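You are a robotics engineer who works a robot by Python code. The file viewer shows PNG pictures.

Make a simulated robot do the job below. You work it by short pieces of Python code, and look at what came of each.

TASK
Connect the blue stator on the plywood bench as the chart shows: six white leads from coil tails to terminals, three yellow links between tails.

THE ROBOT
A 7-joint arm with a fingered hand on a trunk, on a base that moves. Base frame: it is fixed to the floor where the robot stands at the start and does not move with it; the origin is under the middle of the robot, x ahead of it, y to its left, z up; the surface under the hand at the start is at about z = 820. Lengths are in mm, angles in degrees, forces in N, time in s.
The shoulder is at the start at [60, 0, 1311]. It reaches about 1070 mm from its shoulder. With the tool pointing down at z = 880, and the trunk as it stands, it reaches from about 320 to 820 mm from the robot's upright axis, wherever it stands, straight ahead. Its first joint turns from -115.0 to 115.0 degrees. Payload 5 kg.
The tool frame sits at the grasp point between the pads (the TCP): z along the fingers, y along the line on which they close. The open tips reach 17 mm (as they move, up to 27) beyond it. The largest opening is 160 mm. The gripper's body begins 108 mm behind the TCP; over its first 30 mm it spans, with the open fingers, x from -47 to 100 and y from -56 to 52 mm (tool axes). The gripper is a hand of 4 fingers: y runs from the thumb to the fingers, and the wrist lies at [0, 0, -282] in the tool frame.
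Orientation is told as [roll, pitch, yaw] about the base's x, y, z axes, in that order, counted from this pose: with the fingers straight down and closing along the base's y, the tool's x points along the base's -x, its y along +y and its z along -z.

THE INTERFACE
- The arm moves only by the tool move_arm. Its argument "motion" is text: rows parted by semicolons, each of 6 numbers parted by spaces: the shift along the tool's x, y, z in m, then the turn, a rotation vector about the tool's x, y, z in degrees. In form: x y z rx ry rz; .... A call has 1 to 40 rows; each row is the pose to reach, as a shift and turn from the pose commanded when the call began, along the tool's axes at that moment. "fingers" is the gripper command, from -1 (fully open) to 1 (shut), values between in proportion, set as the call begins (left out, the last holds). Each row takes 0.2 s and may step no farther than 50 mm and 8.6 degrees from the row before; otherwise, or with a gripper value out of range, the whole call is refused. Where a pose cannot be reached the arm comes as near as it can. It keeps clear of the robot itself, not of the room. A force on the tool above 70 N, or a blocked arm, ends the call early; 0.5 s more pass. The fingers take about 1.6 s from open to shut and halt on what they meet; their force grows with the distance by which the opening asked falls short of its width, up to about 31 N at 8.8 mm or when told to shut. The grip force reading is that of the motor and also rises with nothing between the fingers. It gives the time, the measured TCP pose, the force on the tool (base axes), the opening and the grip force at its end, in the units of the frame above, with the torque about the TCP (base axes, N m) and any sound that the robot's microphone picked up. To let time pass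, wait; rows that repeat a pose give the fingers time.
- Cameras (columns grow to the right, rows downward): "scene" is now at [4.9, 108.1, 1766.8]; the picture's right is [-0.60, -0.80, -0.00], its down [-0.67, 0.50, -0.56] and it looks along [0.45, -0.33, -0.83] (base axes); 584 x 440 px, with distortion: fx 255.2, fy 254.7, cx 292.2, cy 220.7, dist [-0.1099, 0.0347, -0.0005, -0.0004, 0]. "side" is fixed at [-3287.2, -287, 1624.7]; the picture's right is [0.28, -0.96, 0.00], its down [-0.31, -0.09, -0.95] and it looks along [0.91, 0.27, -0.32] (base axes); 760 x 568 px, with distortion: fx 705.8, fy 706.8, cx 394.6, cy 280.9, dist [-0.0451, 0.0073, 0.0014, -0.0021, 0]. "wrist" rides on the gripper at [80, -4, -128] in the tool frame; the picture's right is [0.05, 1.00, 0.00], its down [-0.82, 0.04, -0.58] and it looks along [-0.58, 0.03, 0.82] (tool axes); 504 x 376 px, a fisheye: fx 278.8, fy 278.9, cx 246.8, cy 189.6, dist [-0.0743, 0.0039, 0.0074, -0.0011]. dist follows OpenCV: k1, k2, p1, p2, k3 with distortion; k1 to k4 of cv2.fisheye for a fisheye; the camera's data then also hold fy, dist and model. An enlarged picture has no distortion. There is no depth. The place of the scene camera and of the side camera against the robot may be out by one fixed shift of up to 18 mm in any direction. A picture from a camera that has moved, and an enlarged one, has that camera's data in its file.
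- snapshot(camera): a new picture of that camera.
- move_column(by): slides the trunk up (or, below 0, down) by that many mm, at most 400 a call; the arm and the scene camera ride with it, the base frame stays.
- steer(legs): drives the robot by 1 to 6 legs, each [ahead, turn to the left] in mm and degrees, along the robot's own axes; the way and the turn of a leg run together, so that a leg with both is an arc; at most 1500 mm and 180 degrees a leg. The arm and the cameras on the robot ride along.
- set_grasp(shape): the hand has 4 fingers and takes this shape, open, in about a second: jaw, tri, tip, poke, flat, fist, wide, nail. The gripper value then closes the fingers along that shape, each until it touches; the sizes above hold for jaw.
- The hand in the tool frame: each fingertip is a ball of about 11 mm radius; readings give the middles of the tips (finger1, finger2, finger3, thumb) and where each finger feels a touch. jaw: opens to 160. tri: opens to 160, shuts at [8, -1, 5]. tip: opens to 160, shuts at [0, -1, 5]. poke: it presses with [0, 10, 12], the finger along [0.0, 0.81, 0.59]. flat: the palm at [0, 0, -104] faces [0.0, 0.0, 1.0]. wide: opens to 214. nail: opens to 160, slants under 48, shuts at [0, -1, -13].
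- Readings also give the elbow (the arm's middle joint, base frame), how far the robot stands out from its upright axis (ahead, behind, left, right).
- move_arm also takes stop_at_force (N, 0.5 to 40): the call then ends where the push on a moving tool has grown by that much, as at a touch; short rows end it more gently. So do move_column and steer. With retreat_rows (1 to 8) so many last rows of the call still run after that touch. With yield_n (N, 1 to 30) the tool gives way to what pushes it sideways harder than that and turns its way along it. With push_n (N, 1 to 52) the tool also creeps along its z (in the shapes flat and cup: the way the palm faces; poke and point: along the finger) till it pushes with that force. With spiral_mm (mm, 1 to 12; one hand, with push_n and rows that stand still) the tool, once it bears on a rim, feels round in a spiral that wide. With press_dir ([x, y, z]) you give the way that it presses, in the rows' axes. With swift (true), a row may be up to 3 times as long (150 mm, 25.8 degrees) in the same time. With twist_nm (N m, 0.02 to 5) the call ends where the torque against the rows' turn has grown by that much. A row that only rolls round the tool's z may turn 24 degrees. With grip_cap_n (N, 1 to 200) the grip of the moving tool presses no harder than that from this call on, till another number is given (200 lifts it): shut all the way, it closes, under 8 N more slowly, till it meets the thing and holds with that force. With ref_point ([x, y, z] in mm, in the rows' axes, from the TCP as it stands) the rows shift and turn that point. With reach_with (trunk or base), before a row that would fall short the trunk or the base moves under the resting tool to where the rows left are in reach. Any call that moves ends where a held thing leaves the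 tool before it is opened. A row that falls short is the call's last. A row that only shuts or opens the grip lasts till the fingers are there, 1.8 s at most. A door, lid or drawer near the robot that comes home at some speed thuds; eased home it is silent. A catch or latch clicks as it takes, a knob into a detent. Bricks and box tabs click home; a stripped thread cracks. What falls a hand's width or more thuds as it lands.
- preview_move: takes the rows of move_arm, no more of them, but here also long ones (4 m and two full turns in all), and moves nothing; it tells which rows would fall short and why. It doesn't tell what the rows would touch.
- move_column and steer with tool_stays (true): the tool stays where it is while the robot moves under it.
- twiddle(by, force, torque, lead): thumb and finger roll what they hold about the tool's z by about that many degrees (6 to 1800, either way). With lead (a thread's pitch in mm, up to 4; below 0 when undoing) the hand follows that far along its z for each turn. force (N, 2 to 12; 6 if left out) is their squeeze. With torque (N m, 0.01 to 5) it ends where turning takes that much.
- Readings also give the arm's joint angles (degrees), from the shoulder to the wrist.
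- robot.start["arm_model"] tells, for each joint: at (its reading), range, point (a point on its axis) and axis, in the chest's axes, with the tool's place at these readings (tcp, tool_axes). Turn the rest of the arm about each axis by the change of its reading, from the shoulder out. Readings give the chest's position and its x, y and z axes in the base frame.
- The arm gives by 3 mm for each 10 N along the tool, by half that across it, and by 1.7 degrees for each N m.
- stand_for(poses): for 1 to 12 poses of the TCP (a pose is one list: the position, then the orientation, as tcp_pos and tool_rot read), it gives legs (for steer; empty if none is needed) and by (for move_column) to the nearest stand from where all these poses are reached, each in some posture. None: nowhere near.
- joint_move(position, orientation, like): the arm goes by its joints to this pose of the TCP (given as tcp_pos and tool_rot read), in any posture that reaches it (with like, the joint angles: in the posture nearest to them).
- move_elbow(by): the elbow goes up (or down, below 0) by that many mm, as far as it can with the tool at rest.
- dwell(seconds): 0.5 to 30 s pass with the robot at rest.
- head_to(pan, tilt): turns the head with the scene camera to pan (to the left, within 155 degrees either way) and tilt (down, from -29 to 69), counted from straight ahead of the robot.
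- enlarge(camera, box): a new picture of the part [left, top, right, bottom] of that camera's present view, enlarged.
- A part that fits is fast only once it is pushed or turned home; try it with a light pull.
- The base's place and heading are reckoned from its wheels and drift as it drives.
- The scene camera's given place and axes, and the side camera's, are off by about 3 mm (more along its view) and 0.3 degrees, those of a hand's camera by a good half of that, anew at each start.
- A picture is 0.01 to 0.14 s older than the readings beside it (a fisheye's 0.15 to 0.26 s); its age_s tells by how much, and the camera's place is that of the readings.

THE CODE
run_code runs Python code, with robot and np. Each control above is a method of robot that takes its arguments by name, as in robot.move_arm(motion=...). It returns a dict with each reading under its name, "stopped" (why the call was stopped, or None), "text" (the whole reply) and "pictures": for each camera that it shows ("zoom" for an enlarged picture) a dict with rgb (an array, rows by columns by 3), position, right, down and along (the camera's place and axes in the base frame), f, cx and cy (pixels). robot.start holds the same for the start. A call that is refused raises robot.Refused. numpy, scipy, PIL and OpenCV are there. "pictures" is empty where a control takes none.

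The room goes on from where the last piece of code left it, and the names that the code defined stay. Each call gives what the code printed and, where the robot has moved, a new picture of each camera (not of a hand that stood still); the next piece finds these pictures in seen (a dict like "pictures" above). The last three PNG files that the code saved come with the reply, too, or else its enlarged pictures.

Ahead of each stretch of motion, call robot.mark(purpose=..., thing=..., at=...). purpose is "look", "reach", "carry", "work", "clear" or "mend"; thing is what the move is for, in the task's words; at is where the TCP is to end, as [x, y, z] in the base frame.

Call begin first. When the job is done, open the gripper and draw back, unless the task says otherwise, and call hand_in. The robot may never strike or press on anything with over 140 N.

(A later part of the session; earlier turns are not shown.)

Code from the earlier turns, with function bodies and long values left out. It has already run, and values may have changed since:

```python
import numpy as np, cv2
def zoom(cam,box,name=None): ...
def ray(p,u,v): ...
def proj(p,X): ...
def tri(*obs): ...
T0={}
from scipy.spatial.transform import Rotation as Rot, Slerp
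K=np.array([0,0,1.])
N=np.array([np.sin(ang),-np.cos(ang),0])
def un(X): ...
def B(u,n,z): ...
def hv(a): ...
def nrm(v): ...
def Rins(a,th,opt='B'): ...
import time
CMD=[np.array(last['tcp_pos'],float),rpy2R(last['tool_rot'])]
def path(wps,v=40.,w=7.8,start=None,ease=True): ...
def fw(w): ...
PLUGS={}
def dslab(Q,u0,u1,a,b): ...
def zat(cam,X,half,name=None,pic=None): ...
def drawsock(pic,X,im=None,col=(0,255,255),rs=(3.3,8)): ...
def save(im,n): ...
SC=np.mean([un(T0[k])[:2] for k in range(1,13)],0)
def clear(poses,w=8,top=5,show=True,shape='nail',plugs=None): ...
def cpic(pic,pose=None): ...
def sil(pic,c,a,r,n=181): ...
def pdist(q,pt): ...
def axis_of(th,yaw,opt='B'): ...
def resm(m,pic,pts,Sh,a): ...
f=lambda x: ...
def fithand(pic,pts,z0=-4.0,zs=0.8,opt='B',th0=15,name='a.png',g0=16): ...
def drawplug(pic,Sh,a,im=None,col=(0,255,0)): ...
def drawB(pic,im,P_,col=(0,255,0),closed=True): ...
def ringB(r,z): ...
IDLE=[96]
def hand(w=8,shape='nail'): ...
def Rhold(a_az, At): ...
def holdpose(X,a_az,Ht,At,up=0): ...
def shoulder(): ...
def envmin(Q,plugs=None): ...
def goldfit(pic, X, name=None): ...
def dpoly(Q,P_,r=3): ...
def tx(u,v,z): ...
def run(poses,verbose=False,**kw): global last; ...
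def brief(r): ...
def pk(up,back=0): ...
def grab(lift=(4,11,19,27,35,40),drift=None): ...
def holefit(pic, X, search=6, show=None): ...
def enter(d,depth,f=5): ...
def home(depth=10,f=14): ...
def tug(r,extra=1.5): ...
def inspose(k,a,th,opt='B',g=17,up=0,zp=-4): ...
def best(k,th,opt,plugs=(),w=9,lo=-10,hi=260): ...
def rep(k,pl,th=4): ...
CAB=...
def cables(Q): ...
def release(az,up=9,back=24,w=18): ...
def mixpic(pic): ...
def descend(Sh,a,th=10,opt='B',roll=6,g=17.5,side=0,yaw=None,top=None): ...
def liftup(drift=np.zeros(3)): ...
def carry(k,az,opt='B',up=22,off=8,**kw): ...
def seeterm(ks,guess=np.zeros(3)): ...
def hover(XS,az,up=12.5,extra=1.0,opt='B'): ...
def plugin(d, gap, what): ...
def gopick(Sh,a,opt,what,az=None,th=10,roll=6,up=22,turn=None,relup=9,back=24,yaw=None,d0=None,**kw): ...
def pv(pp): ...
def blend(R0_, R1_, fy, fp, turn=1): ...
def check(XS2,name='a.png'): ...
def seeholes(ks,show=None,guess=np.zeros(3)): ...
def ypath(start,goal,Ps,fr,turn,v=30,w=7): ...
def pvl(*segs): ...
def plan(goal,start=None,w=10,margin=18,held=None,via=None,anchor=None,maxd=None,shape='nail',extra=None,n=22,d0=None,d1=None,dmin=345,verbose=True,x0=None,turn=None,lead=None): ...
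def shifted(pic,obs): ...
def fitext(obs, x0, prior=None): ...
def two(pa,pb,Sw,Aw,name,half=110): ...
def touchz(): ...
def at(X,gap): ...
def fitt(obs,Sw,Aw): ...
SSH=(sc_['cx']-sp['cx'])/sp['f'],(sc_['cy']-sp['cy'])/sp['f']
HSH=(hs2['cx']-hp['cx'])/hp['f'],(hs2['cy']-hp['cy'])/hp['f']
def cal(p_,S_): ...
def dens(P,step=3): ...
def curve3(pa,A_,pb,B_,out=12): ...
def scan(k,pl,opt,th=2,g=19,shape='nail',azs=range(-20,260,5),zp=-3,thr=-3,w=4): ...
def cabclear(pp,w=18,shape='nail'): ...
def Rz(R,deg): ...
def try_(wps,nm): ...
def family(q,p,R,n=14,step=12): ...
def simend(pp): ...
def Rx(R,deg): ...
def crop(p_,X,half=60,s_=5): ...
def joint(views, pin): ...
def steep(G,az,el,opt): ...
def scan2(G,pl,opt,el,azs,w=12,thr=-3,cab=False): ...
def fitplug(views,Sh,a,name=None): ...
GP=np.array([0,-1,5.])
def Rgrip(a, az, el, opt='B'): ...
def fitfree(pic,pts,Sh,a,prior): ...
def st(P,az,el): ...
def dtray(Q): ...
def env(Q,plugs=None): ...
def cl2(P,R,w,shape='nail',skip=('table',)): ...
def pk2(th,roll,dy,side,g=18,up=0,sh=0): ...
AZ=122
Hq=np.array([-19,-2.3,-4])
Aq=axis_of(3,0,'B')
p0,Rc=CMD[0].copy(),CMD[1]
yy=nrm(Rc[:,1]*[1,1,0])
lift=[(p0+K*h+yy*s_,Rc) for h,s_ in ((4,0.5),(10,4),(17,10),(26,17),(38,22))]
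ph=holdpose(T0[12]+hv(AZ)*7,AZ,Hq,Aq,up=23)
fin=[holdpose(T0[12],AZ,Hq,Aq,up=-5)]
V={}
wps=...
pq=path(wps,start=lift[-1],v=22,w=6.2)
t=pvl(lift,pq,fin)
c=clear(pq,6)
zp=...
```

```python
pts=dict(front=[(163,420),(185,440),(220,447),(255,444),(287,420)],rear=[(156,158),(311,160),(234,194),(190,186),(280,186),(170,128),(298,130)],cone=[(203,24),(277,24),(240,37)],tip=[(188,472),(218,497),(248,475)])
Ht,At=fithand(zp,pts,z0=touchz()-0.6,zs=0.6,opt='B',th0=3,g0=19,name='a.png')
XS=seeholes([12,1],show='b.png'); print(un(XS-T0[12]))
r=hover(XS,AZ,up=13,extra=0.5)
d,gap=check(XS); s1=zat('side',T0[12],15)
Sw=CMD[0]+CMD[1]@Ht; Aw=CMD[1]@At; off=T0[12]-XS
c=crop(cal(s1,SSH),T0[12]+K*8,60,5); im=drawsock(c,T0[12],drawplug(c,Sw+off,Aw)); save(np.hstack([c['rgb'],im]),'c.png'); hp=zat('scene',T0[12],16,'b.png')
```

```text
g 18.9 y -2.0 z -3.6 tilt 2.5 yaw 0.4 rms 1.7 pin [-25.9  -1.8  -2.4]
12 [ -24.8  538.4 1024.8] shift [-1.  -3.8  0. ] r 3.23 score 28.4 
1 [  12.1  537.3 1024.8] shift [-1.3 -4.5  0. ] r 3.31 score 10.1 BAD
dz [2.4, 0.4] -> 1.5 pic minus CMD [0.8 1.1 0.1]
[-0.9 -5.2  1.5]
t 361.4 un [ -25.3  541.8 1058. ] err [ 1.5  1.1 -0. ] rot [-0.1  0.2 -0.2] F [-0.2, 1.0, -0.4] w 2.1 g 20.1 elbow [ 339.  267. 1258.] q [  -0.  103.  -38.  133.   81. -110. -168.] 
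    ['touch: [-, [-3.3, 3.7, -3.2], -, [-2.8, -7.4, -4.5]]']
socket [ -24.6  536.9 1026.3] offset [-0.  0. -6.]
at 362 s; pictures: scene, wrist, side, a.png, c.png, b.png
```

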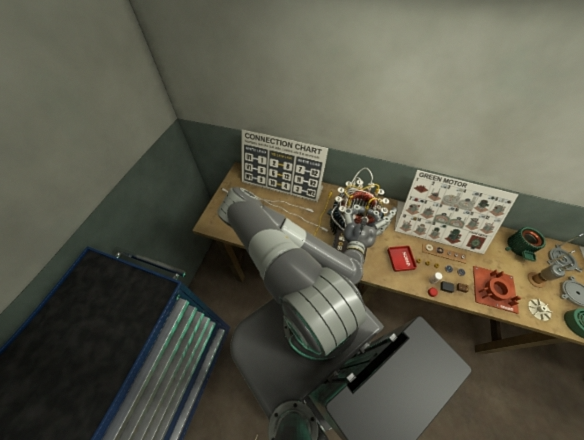

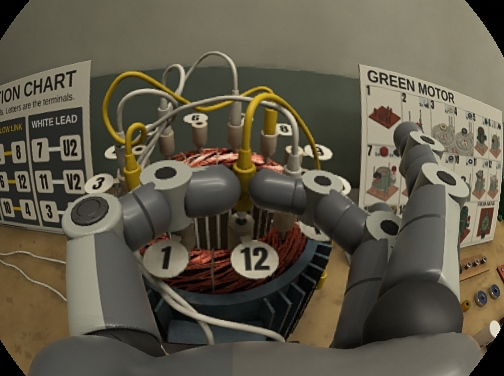

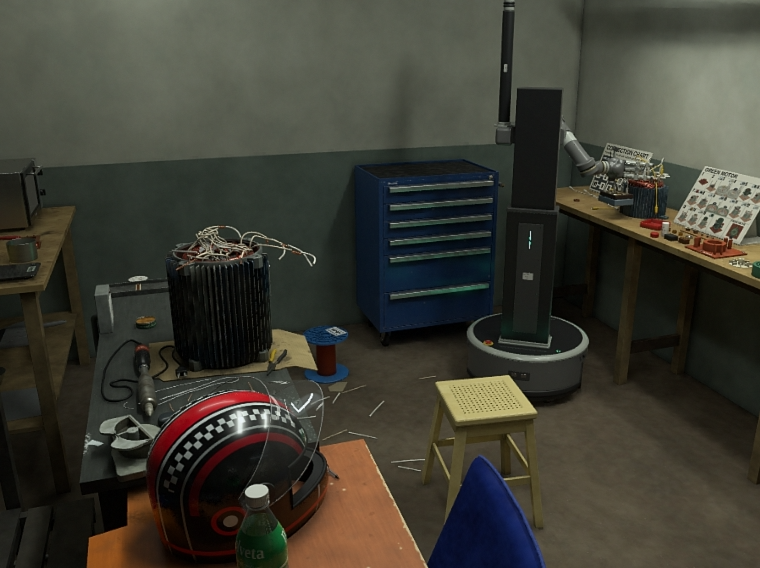

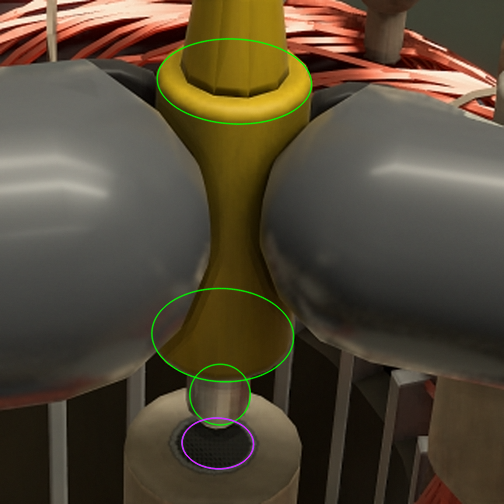

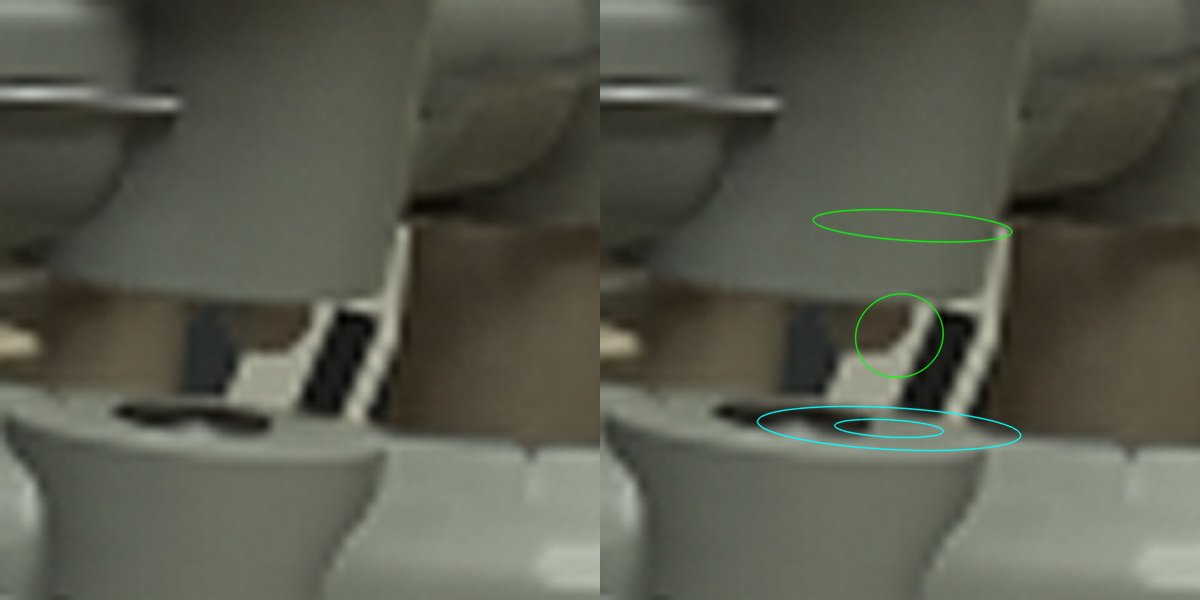

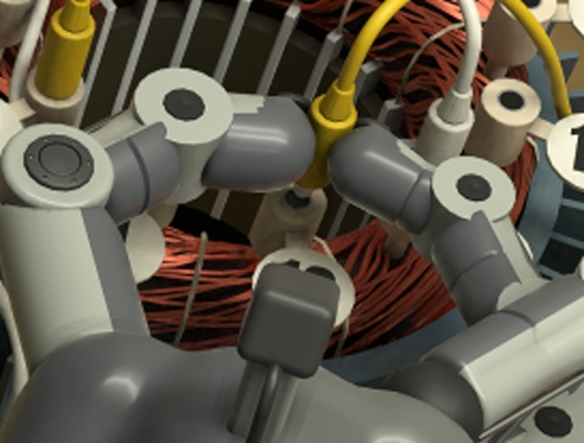

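```python
cs=crop(cal(s1,SSH),Sw+off-Aw*30,75,4); im=drawplug(cs,Sw+off,Aw)
ch=crop(cal(hp,HSH),Sw+off-Aw*8,75,4); im2=drawsock(ch,T0[12],drawplug(ch,Sw+off,Aw))
save(np.hstack([cs['rgb'],im]),'a.png'); save(np.hstack([ch['rgb'],im2]),'b.png')
```

```text
at 362 s; pictures: a.png, b.png
```

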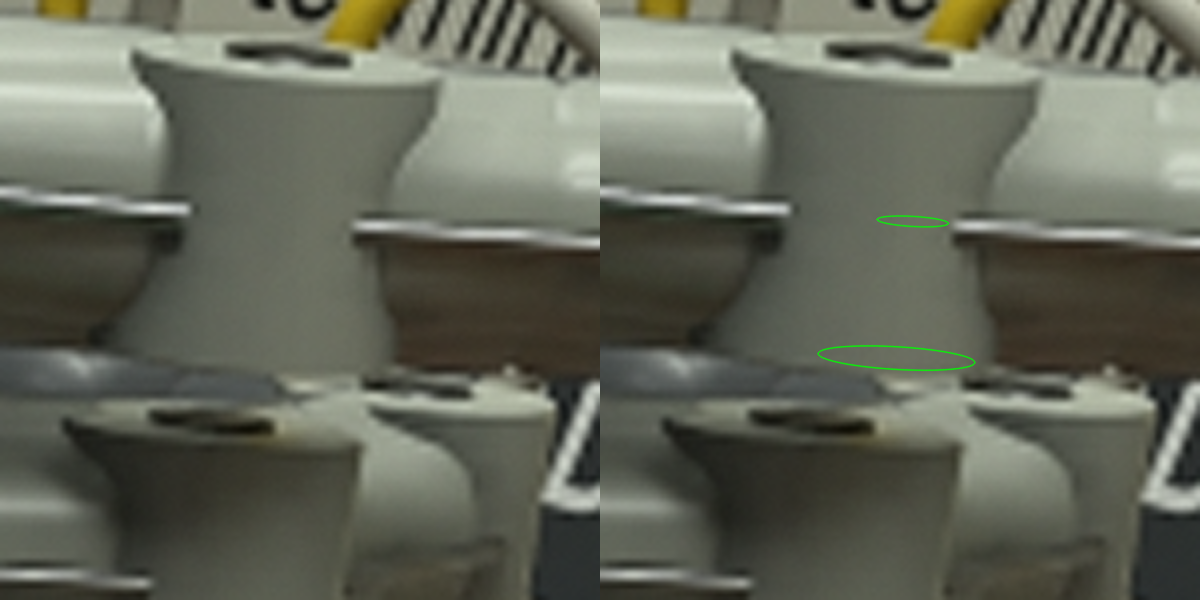

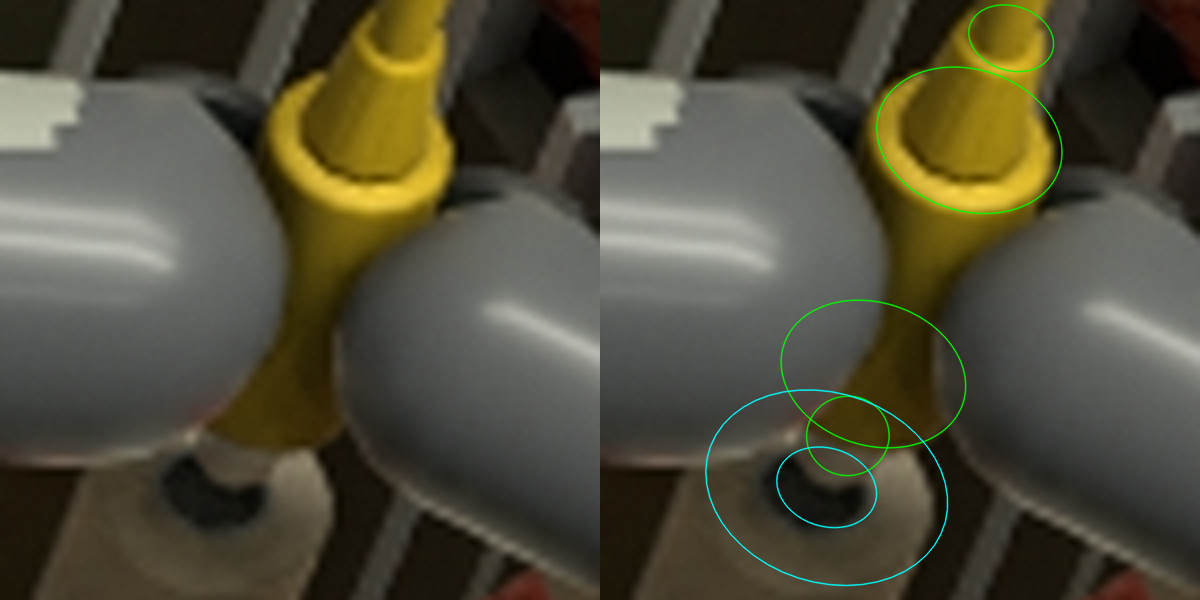

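```python
zq=zoom('wrist',[210,156,284,230]); pin=Sw+7*Aw
e=joint([(cpic(zq),pin,(3,2)),(ch,pin+off,(5,-1))],pin)
e=e*np.clip(1.0/np.linalg.norm(e),0,1)
r,ok=plugin(d-e*[1,1,0],gap+e[2],'yellow link into tail 12'); print(ok)
zp=zoom('wrist',[190,130,310,250],'a.png'); hp=zoom('scene',[345,185,405,265],'b.png'); s1=zoom('side',[625,160,685,225],'c.png')
```

```text
pin is off by [-0.4  1.3 -1.5] res [ 0.1 -0.  -0.1 -0. ]
t 364.2 un [ -24.6  543.4 1049.5] err [ 2.   3.4 -0. ] rot [-0.1 -0.1 -0.1] F [0.0, -1.1, 0.6] w 2.0 g 19.7 elbow [ 337.  265. 1257.] q [   0.  104.  -37.  131.   82. -110. -169.] STOP stopped in row 9: the force on the tool changed by as much as was aske
    ['touch: [-, [-4.9, 4.7, -2.5], -, [-3.1, -6.0, -2.9]]']
went [ 0.2 -0.7 -8.5]
pin in by about 5.9
t 365.9 un [ -24.7  544.  1044.6] err [1.9 4.1 3.1] rot [-0.3 -0.1 -0.2] F [0.1, -2.9, 7.5] w 1.8 g 20.2 elbow [ 335.  268. 1254.] q [   0.  104.  -37.  130.   82. -110. -170.] 
    ['touch: [-, [-2.8, 5.3, -2.2], -, [-3.9, -5.7, -4.2]]']
went [ 0.  0. -8.]
False
at 366 s; pictures: scene, wrist, side, a.png, b.png, c.png
```

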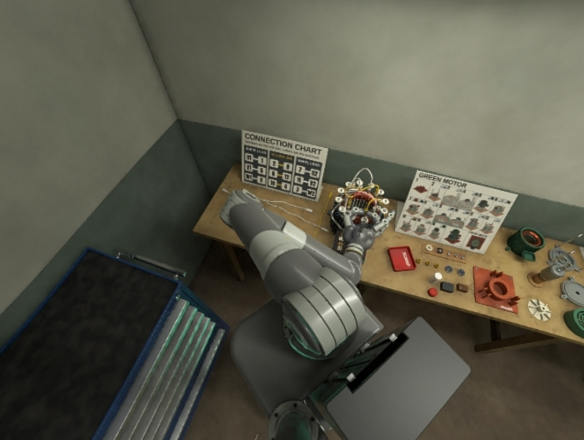

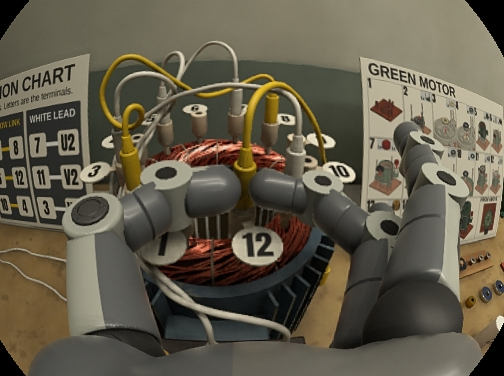

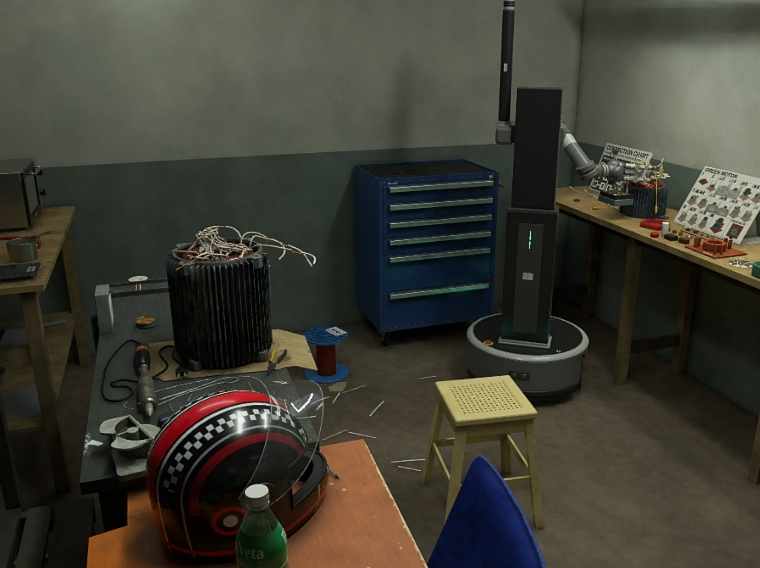

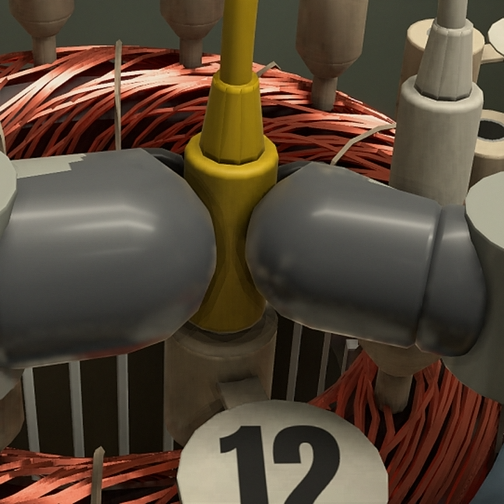

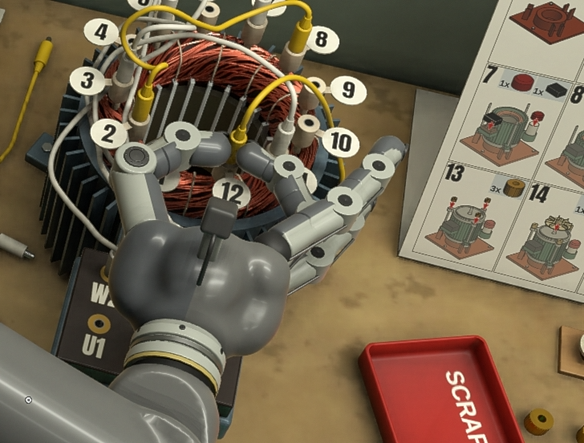

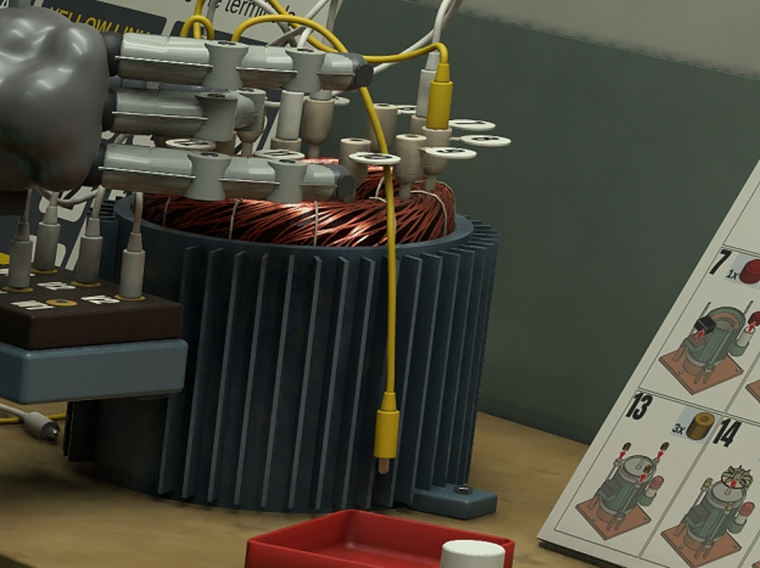

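```python
r2=home(4.0,f=7); ok='snap' in r2['text']
if ok: r2=tug(r2)
time.sleep(0.2); print(ok)
def plugin(d,gap,what):
    robot.mark(purpose='work',thing=what,at=[float(x) for x in CMD[0]+d-K*(gap+7)])
    z0=CMD[0][2]; r=enter(d,gap+4.5); went=z0-CMD[0][2]; print('pin in by about %.1f'%(went-gap+2.7))
    if went-gap+2.7<2.2 and r['stopped']: print('NOT IN'); return r,False
    r2=home(round(gap+7-went+6.3,1),f=14); ok='snap' in r2['text'] or 'snap' in r['text']
    if ok: r2=tug(r2)
    time.sleep(0.2); return r2,ok
zp=zoom('wrist',[190,130,310,250],'a.png'); hp=zat('scene',B(-120,590,900),24,'b.png'); s1=zat('side',B(-120,590,900),22,'c.png')
```

```text
t 367.4 un [ -24.8  542.5 1042.6] err [1.8 2.6 1.1] rot [-0.4 -0.2 -0.1] F [-0.5, -0.5, 2.1] w 1.8 g 19.4 elbow [ 334.  265. 1250.] q [   0.  105.  -37.  130.   83. -110. -170.] STOP stopped in row 5: the force on the tool changed by as much as was aske
    ['touch: [-, [-1.9, 4.3, -2.8], -, [-1.8, -6.1, -3.5]]', 'heard: snap']
went [0. 0. 0.]
t 368.2 un [ -24.8  542.7 1042.9] err [ 1.8  2.8 -0.9] rot [-0.4 -0.2 -0.1] F [-0.9, 0.3, -7.9] w 1.8 g 20.1 elbow [ 334.  264. 1253.] q [  -0.  105.  -37.  130.   82. -110. -170.] 
    ['mean force: [-0.02, 0.65, -6.92]', 'touch: [-, [-1.3, 5.0, -3.6], -, [-1.6, -6.0, -3.9]]']
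True
at 368 s; pictures: scene, wrist, side, a.png, b.png, c.png
```

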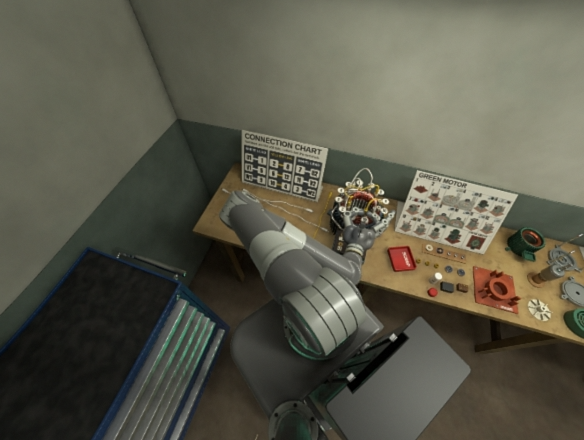

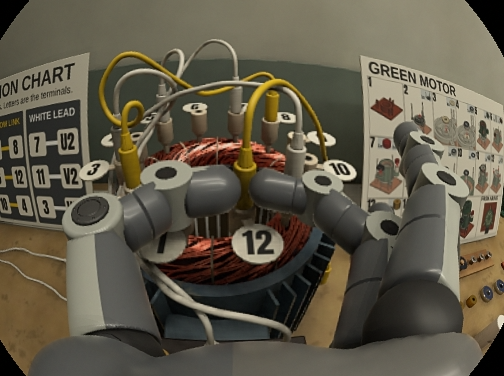

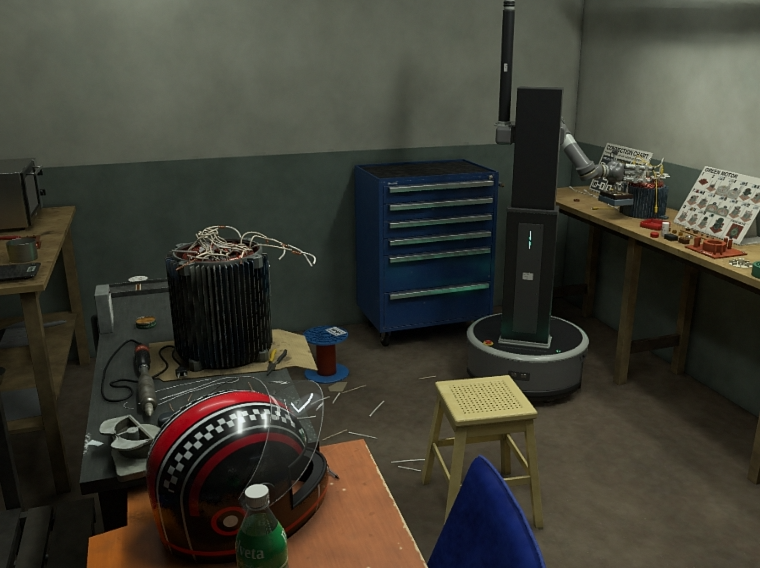

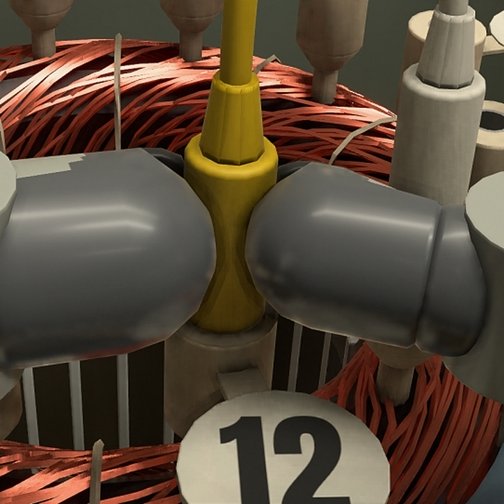

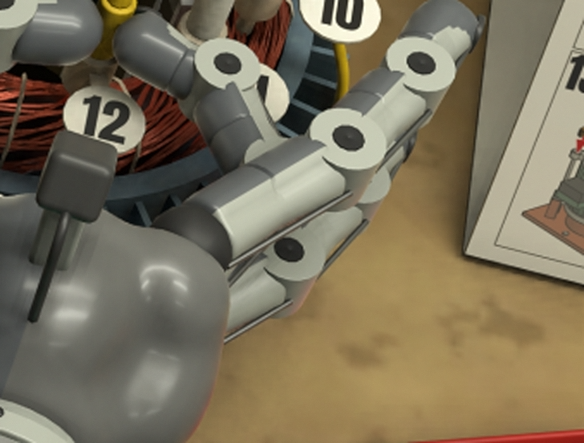

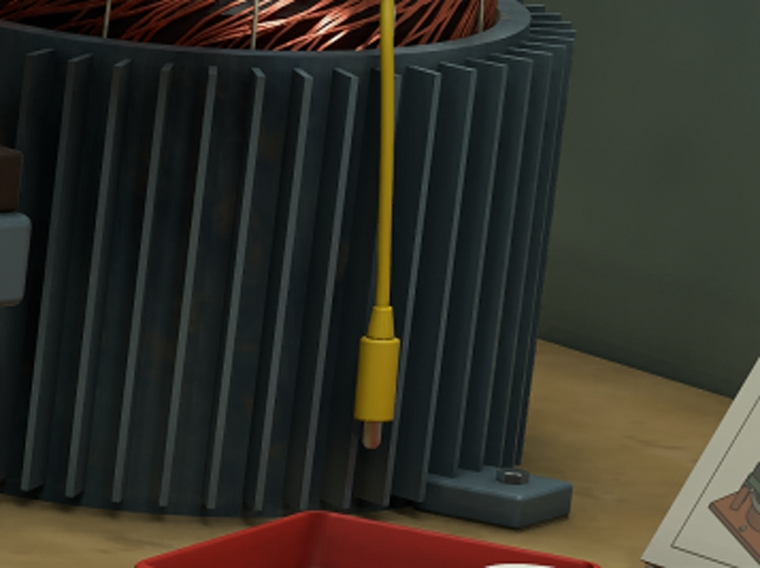

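```python
PLUGS[12]=1
w2=zoom('wrist',[300,240,360,300],'a.png'); s_=cal(s1,SSH)
for z_ in (850,855,860,865,870):
    pass
o,dv=ray(s_,375,420); print([ (un(o+dv*t_).round(1).tolist(), round(float(np.linalg.norm(un(o+dv*t_)[:2]-SC)))) for t_ in np.linspace(-1,1,5)*20+((B(-120,585,860)-o)@dv)/(dv@dv)])
print([proj(w2,o+dv*t_)[0].round() for t_ in np.linspace(-1,1,5)*20+((B(-120,585,860)-o)@dv)/(dv@dv)])
```

```text
[([-142.6, 580.6, 861.0], 141), ([-135.1, 586.8, 858.9], 133), ([-127.5, 593.0, 856.8], 124), ([-120.0, 599.2, 854.6], 116), ([-112.4, 605.4, 852.5], 108)]
[array([286., 337.]), array([227., 312.]), array([169., 287.]), array([113., 264.]), array([ 60., 241.])]
at 368 s; pictures: a.png
```

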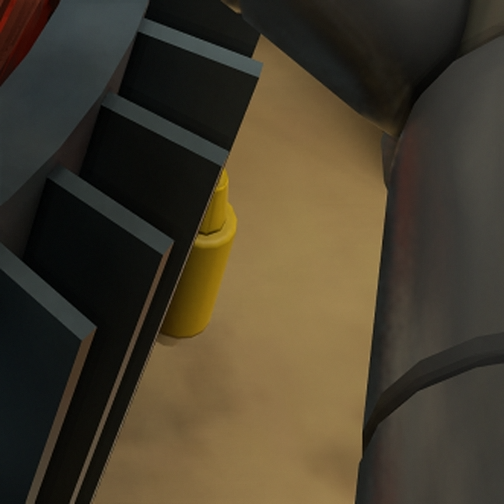

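```python
CAB['Y12']=[(-24,542,1060),(-28,550,1085),(-45,570,1092),(-75,590,1065),(-100,598,1020),(-118,596,970),(-126,593,893),(-128,592,850)]
IDLE[0]=125; Sh=B(-128,592,856); a=-K; G=Sh-a*19
rel=release(AZ,up=8,back=26)
pg=steep(G+hv(200)*62+K*35-N*12,200,35,'B')
wp=plan(pg,start=rel[-1],w=18,extra=cables,d0=hv(AZ+10)+K*0.2,margin=24); pp=path(wp,start=rel[-1],v=32,w=7); c=clear(pp,18,top=4); t=pvl(rel,pp,[steep(G,206,35,'B')]); print(len(pp),t); print(cabclear(rel+pp)); clear([pg],150,shape='tip'); clear([steep(G,206,35,'B')],34,shape='tip')
if c>10 and 'every row' in t:
    robot.mark(purpose='clear',thing='the yellow plug in tail 12',at=[float(x) for x in rel[-1][0]]); run(rel,fingers=fw(18))
    robot.mark(purpose='reach',thing='free plug of the yellow link in tail 12',at=[float(x) for x in G]); r=run(pp); time.sleep(0.4)
    w1=zat('wrist',G,50,'a.png'); hp=zoom('scene',[345,180,425,260],'b.png'); s1=zat('side',G,22,'c.png')
```

```text
cost 15.3 mid [[-49.0, 496.0, 1049.0], [-95.0, 505.0, 1017.0], [-144.0, 533.0, 965.0]]
clear: poster-idle -7@13, labels-th 20@0, plug12-f2 30@0, tails-th 36@0
14 would fall short: row 9, 10, 11, 12, 13, 14, 15, 16, 17, 18, 19, 20, 21 (row 9: the arm would meet the robot's body; short by 4.0 mm and 3.0 degrees; 
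12th 12th 12th 15th 20th 27th 28th 31th 34th 37th 42th 49th 58th 65f2 58f2 52f2 52f2 57f2 63f2 66f2
clear: poster-idle -7@0, tray-th 62@0, table-idle 66@0, board-th 80@0, stator-th 85@0
clear: poster-idle -13@0, stator-f2 5@0, table-idle 31@0, tray-th 47@0, labels-cam 54@0
at 368 s; pictures: scene, wrist, side
```

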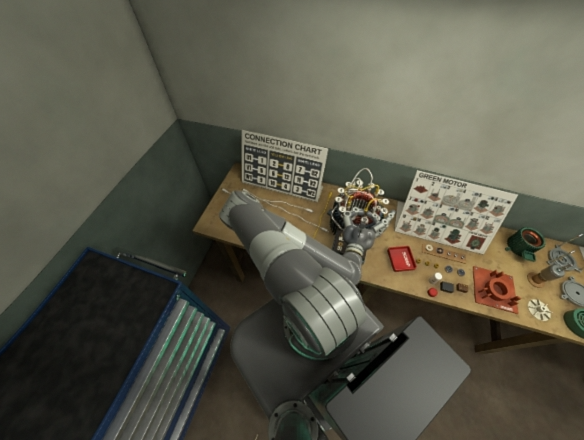

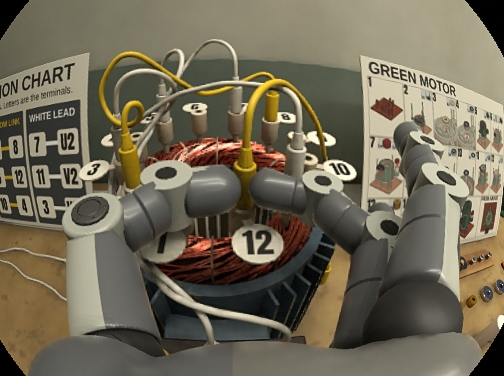

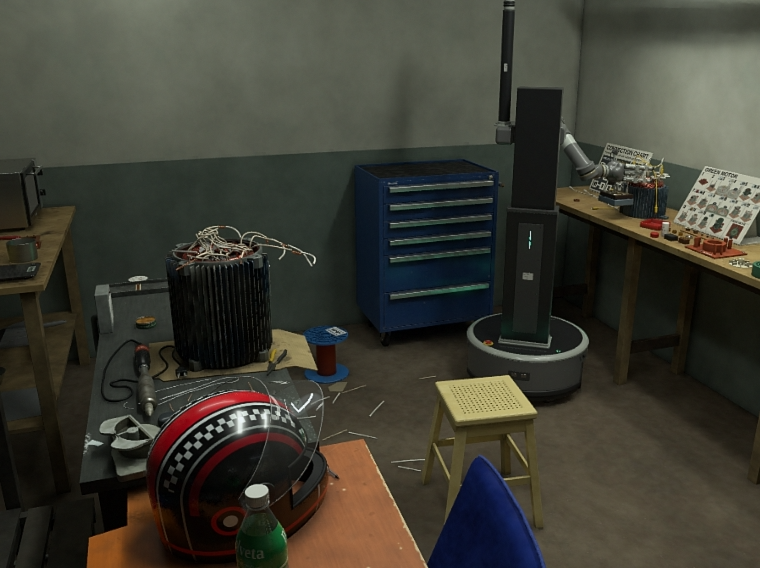

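```python
for el in (30,40,50,60):
    for az in (176,184,192,200):
        IDLE[0]=125; c1=cl2(*steep(G,az,el,'B'),24,'tip',skip=()); IDLE[0]=104; c2=cl2(*steep(G,az,el,'B'),8,'tip',skip=()); print(el,az,c1[:2],c2[:2])
IDLE[0]=125
```

```text
30 176 [(-10.8, 'poster', 'idle'), (-7.4, 'stator', 'th')] [(-11.0, 'poster', 'idle'), (-4.5, 'stator', 'th')]
30 184 [(-13.2, 'poster', 'idle'), (-4.1, 'stator', 'th')] [(-13.2, 'poster', 'idle'), (-2.3, 'stator', 'th')]
30 192 [(-11.8, 'poster', 'idle'), (-0.8, 'stator', 'th')] [(-11.8, 'poster', 'idle'), (-0.1, 'stator', 'th')]
30 200 [(-11.1, 'poster', 'idle'), (2.5, 'stator', 'th')] [(-13.8, 'poster', 'idle'), (2.1, 'stator', 'th')]
40 176 [(-11.9, 'poster', 'idle'), (-7.5, 'stator', 'th')] [(-11.9, 'poster', 'idle'), (-4.6, 'stator', 'th')]
40 184 [(-9.9, 'poster', 'idle'), (-4.2, 'stator', 'th')] [(-13.2, 'poster', 'idle'), (-2.4, 'stator', 'th')]
40 192 [(-12.0, 'poster', 'idle'), (-0.9, 'stator', 'th')] [(-12.5, 'poster', 'idle'), (-0.2, 'stator', 'th')]
40 200 [(-13.9, 'poster', 'idle'), (2.4, 'stator', 'th')] [(-13.9, 'poster', 'idle'), (2.0, 'stator', 'th')]
50 176 [(-11.7, 'poster', 'idle'), (-7.6, 'stator', 'th')] [(-11.7, 'poster', 'idle'), (-4.7, 'stator', 'th')]
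50 184 [(-11.5, 'poster', 'idle'), (-4.4, 'stator', 'th')] [(-11.5, 'poster', 'idle'), (-2.5, 'stator', 'th')]
50 192 [(-10.2, 'poster', 'idle'), (-1.0, 'stator', 'th')] [(-11.4, 'poster', 'idle'), (-0.3, 'stator', 'th')]
50 200 [(-10.3, 'poster', 'idle'), (2.3, 'stator', 'th')] [(-12.0, 'poster', 'idle'), (1.9, 'stator', 'th')]
60 176 [(-11.9, 'poster', 'idle'), (-7.7, 'stator', 'th')] [(-11.9, 'poster', 'idle'), (-5.1, 'labels', 'cam')]
60 184 [(-12.1, 'poster', 'idle'), (-5.7, 'labels', 'cam')] [(-12.1, 'poster', 'idle'), (-5.7, 'labels', 'cam')]
60 192 [(-13.3, 'poster', 'idle'), (-6.1, 'labels', 'cam')] [(-13.3, 'poster', 'idle'), (-6.1, 'labels', 'cam')]
60 200 [(-13.7, 'poster', 'idle'), (-6.4, 'labels', 'cam')] [(-13.7, 'poster', 'idle'), (-6.4, 'labels', 'cam')]
at 368 s; pictures: none, as the robot has not moved
```

```python
for opt,els,azs in (('B',(40,50,56),(210,218,226,234)),('A',(25,35,45),(198,206,214))):
  for el in els:
    for az in azs:
        IDLE[0]=125; c1=cl2(*steep(G,az,el,opt),24,'tip',skip=()); IDLE[0]=104; c2=cl2(*steep(G,az,el,opt),8,'tip',skip=()); print(opt,el,az,c1[:2],c2[:2])
IDLE[0]=125
sd=robot.snapshot(camera='side')['pictures']['side']; hp=zoom('scene',[375,160,455,260],'b.png'); s2=zoom('side',[665,155,745,235],'c.png')
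```

```text
B 40 210 [(-11.0, 'poster', 'idle'), (2.8, 'stator', 'f2')] [(-11.0, 'poster', 'idle'), (2.1, 'stator', 'f2')]
B 40 218 [(-9.7, 'poster', 'idle'), (-0.5, 'stator', 'f2')] [(-9.7, 'poster', 'idle'), (-0.1, 'stator', 'f2')]
B 40 226 [(-5.1, 'poster', 'idle'), (-3.7, 'stator', 'f2')] [(-5.1, 'poster', 'idle'), (-2.2, 'stator', 'f2')]
B 40 234 [(-6.9, 'stator', 'f2'), (-2.8, 'poster', 'idle')] [(-15.1, 'stator', 'idle'), (-2.8, 'poster', 'idle')]
B 50 210 [(-10.6, 'poster', 'idle'), (2.9, 'stator', 'f2')] [(-10.6, 'poster', 'idle'), (2.2, 'stator', 'f2')]
B 50 218 [(-2.9, 'poster', 'idle'), (-0.3, 'stator', 'f2')] [(-2.9, 'poster', 'idle'), (0.1, 'stator', 'f2')]
B 50 226 [(-3.6, 'stator', 'f2'), (2.8, 'poster', 'idle')] [(-5.1, 'stator', 'idle'), (2.8, 'poster', 'idle')]
B 50 234 [(-6.8, 'stator', 'f2'), (7.5, 'poster', 'idle')] [(-19.1, 'stator', 'idle'), (7.5, 'poster', 'idle')]
B 56 210 [(-7.4, 'poster', 'idle'), (1.4, 'labels', 'cam')] [(-7.4, 'poster', 'idle'), (1.4, 'labels', 'cam')]
B 56 218 [(-0.3, 'stator', 'f2'), (1.0, 'poster', 'idle')] [(0.1, 'stator', 'f2'), (1.0, 'poster', 'idle')]
B 56 226 [(-3.5, 'stator', 'f2'), (2.1, 'labels', 'cam')] [(-7.1, 'stator', 'idle'), (2.1, 'labels', 'cam')]
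B 56 234 [(-7.3, 'stator', 'idle'), (2.4, 'labels', 'cam')] [(-21.3, 'stator', 'idle'), (2.4, 'labels', 'cam')]
A 25 198 [(-7.2, 'tray', 'cam'), (0.9, 'stator', 'f2')] [(-7.2, 'tray', 'cam'), (0.8, 'stator', 'f2')]
A 25 206 [(0.4, 'tray', 'cam'), (4.2, 'stator', 'f2')] [(0.4, 'tray', 'cam'), (3.0, 'stator', 'f2')]
A 25 214 [(1.9, 'stator', 'th'), (13.4, 'poster', 'th')] [(1.7, 'stator', 'th'), (12.8, 'tray', 'idle')]
A 35 198 [(1.0, 'stator', 'f2'), (5.2, 'board', 'idle')] [(0.8, 'board', 'idle'), (0.9, 'stator', 'f2')]
A 35 206 [(4.3, 'stator', 'f2'), (21.3, 'poster', 'th')] [(3.0, 'stator', 'f2'), (14.7, 'board', 'idle')]
A 35 214 [(1.8, 'stator', 'th'), (19.3, 'poster', 'th')] [(1.6, 'stator', 'th'), (20.3, 'tray', 'idle')]
A 45 198 [(-0.8, 'board', 'idle'), (1.1, 'stator', 'f2')] [(-3.7, 'board', 'idle'), (1.0, 'stator', 'f2')]
A 45 206 [(4.4, 'stator', 'f2'), (16.1, 'board', 'idle')] [(3.2, 'stator', 'f2'), (10.1, 'board', 'idle')]
A 45 214 [(1.7, 'stator', 'th'), (25.7, 'poster', 'th')] [(1.5, 'stator', 'th'), (24.4, 'board', 'idle')]
at 368 s; pictures: b.png, c.png
```

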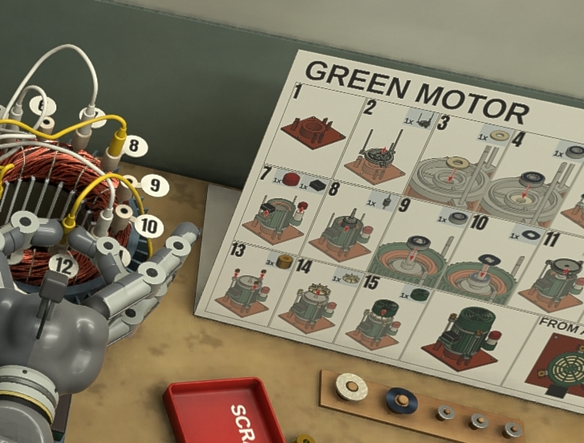

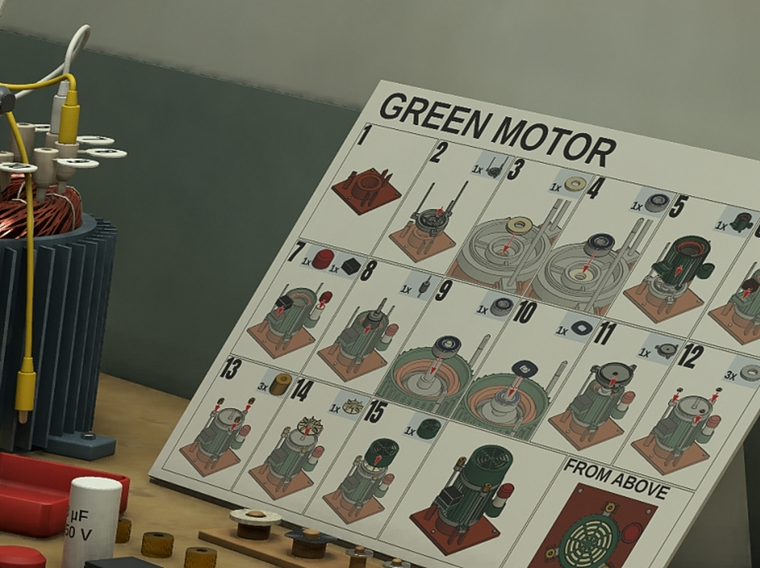

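```python
def steepr(G,az,el,roll,opt='B'):
    R=Rz(Rins(az,el,opt),-roll); return G-R@GP,R
print(un(steepr(G,210,40,15)[1][:,1]))
for el in (35,42,50):
  for roll in (14,22):
    for az in (206,212):
        IDLE[0]=125; c1=cl2(*steepr(G,az,el,roll),24,'tip',skip=()); IDLE[0]=104; c2=cl2(*steepr(G,az,el,roll),8,'tip',skip=()); print(el,roll,az,c1[:2],c2[:2])
IDLE[0]=125
h_=cal(hp,HSH); s_=cal(s2,SSH); print([ (un(X),e_) for X,e_ in (tri((h_,195,315),(s_,149,476)),tri((h_,299,50),(s_,381,80)))])
```

```text
[0.1 1.  0.2]
35 14 206 [(-6.9, 'poster', 'idle'), (1.1, 'stator', 'f2')] [(-6.9, 'poster', 'idle'), (0.9, 'stator', 'f2')]
35 14 212 [(-3.2, 'poster', 'idle'), (-1.4, 'stator', 'f2')] [(-3.2, 'poster', 'idle'), (-0.7, 'stator', 'f2')]
35 22 206 [(-0.9, 'stator', 'f2'), (1.6, 'poster', 'idle')] [(-0.3, 'stator', 'f2'), (1.6, 'poster', 'idle')]
35 22 212 [(-3.2, 'stator', 'f2'), (4.2, 'poster', 'idle')] [(-5.0, 'stator', 'idle'), (4.2, 'poster', 'idle')]
42 14 206 [(-3.3, 'poster', 'idle'), (0.6, 'stator', 'f2')] [(-3.3, 'poster', 'idle'), (0.7, 'stator', 'f2')]
42 14 212 [(-1.8, 'stator', 'f2'), (1.4, 'poster', 'idle')] [(-0.9, 'stator', 'f2'), (1.4, 'poster', 'idle')]
42 22 206 [(-1.6, 'stator', 'f2'), (5.9, 'poster', 'idle')] [(-0.8, 'stator', 'idle'), (5.9, 'poster', 'idle')]
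42 22 212 [(-4.0, 'stator', 'f2'), (9.4, 'poster', 'idle')] [(-10.3, 'stator', 'idle'), (9.4, 'poster', 'idle')]
50 14 206 [(0.2, 'stator', 'f2'), (1.4, 'poster', 'idle')] [(0.4, 'stator', 'f2'), (1.4, 'poster', 'idle')]
50 14 212 [(-2.3, 'stator', 'f2'), (7.0, 'poster', 'idle')] [(-2.7, 'stator', 'idle'), (7.0, 'poster', 'idle')]
50 22 206 [(-2.4, 'stator', 'f2'), (11.3, 'poster', 'idle')] [(-5.7, 'stator', 'idle'), (11.3, 'poster', 'idle')]
50 22 212 [(-4.7, 'stator', 'f2'), (16.0, 'poster', 'idle')] [(-15.6, 'stator', 'idle'), (16.0, 'poster', 'idle')]
[(array([-200.6,  641.3,  823.7]), [0.09, 0.09]), (array([-198.5,  791. , 1083.8]), [0.23, 0.23])]
at 368 s; pictures: none, as the robot has not moved
```

```python
env1=env
def env(Q,plugs=None):
    E=env1(Q,plugs); E['poster']=dslab(Q,-615,-197.5,(640,820),(791,1086)); return E
def lean(G,az,el,ph_,opt='B'):
    R=Rot.from_rotvec(hv(az)*np.radians(ph_)).as_matrix()@Rins(az,el,opt); return G-R@GP,R
print(un(lean(G,208,40,15)[1][:,1]))
for el in (38,46):
  for ph_ in (14,20):
    for az in (206,211):
        IDLE[0]=125; c1=cl2(*lean(G,az,el,ph_),24,'tip',skip=()); IDLE[0]=104; c2=cl2(*lean(G,az,el,ph_),8,'tip',skip=()); print(el,ph_,az,c1[:2],c2[:3])
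IDLE[0]=125
```

```text
[-0.1  1.   0.3]
38 14 206 [(-7.5, 'poster', 'idle'), (4.3, 'stator', 'f2')] [(-7.5, 'poster', 'idle'), (3.1, 'stator', 'f2'), (38.9, 'tray', 'th')]
38 14 211 [(-3.3, 'poster', 'idle'), (2.3, 'stator', 'f2')] [(-3.3, 'poster', 'idle'), (1.8, 'stator', 'f2'), (36.7, 'tray', 'th')]
38 20 206 [(-3.6, 'poster', 'idle'), (4.2, 'stator', 'f2')] [(-3.6, 'poster', 'idle'), (3.1, 'stator', 'f2'), (33.8, 'tray', 'th')]
38 20 211 [(1.0, 'poster', 'idle'), (2.3, 'stator', 'f2')] [(1.0, 'poster', 'idle'), (1.8, 'stator', 'f2'), (31.2, 'tray', 'th')]
46 14 206 [(-5.3, 'poster', 'idle'), (4.4, 'stator', 'f2')] [(-5.3, 'poster', 'idle'), (3.2, 'stator', 'f2'), (33.0, 'labels', 'cam')]
46 14 211 [(-0.1, 'poster', 'idle'), (2.4, 'stator', 'f2')] [(-0.1, 'poster', 'idle'), (1.9, 'stator', 'f2'), (34.8, 'labels', 'cam')]
46 20 206 [(-2.2, 'poster', 'idle'), (4.3, 'stator', 'f2')] [(-2.2, 'poster', 'idle'), (3.2, 'stator', 'f2'), (38.2, 'table', 'th')]
46 20 211 [(2.4, 'stator', 'f2'), (3.9, 'poster', 'idle')] [(1.9, 'stator', 'f2'), (3.9, 'poster', 'idle'), (37.4, 'tray', 'th')]
at 368 s; pictures: none, as the robot has not moved
```

```python
PG=(211,51,18)
for up in (90,60,40,20,0): print(up,cl2(*lean(G+K*up,*PG),26,'tip',skip=()))
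for out_ in (20,40): print('out',out_,cl2(*lean(G+K*70+hv(206)*out_,*PG),26,'tip',skip=()))
rel=release(AZ,up=9,back=22)
pg=lean(G+hv(200)*48+K*80,203,50,12); clear([pg],150,shape='tip')
ends=[lean(G+K*70,*PG),lean(G,*PG)]
V={}
for nm_,wps in dict(a=[st((-45,505,1075),135,22),st((-110,505,1050),165,42),pg],b=[st((-40,510,1085),128,35),st((-110,510,1060),150,52),pg],c=[st((-60,505,1060),150,12),st((-125,510,1030),185,32),pg],d=[st((-50,508,1075),142,28),st((-120,510,1045),178,48),pg]).items():
    pq=path(wps,start=rel[-1],v=32,w=7); V[nm_]=pq; print(nm_,len(pq),pvl(rel,pq,ends)[:130]); clear(pq,18,top=3); print(cabclear(pq))
```

```text
90 [(4.2, 'stator', 'f2'), (24.8, 'poster', 'idle'), (26.5, 'coil', 'f2')]
60 [(2.5, 'stator', 'f2'), (15.5, 'poster', 'idle'), (21.0, 'labels', 'idle')]
40 [(2.5, 'stator', 'f2'), (11.8, 'poster', 'idle'), (25.4, 'labels', 'idle')]
20 [(2.5, 'stator', 'f2'), (8.2, 'poster', 'idle'), (34.6, 'labels', 'cam')]
0 [(2.5, 'stator', 'f2'), (4.6, 'poster', 'idle'), (30.9, 'labels', 'cam')]
out 20 [(8.9, 'poster', 'idle'), (22.2, 'stator', 'f2'), (37.6, 'labels', 'idle')]
out 40 [(11.0, 'poster', 'idle'), (42.0, 'stator', 'f2'), (54.1, 'labels', 'idle')]
clear: poster-idle 18@0, stator-th 68@0, board-th 73@0, labels-idle 73@0, tray-th 88@0
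a 16 would fall short: row 20, 21, 22, 23, 24 (row 20: the arm would meet the robot's body; short by 6.0 mm and 1.0 degrees; another po
clear: poster-idle 18@15, labels-th 25@0, plug12-th 28@0
27th 33th 40th 44th 46th 51th 59th 67f2 73th 79th 77f2 70f2 61f2 53f2 51f2 53f2
b 18 would fall short: row 10, 11, 21, 22, 23, 24, 25, 26 (row 10: joint 4 at its end (1 is at the shoulder); short by 4.0 mm and 3.0 d
clear: poster-idle 18@17, labels-th 26@0, plug12-th 27@0
26th 31th 36th 39th 39th 40th 43th 52th 62th 69th 75th 81f2 76f2 70f2 64f2 57f2 54f2 53f2
c 16 would fall short: row 9, 10, 11, 12, 13, 14, 15, 16, 17, 18, 19, 20, 21, 22, 23, 24 (row 9: the arm would meet the robot's body; s
clear: poster-idle 18@15, labels-th 21@0, plug12-th 26@0
26th 31th 37th 43th 49th 54f2 58f2 63f2 69f2 73f2 73f2 70f2 61f2 52f2 51f2 53f2
d 17 would fall short: row 21, 22, 23, 24, 25 (row 21: the arm would meet the robot's body; short by 8.0 mm and 1.0 degrees; another po
clear: poster-idle 18@16, labels-th 23@0, plug12-th 26@0
26th 29th 34th 39th 42th 45th 49th 54f2 59f2 65f2 73f2 75f2 69f2 59f2 52f2 51f2 53f2
at 368 s; pictures: scene, wrist, side
```

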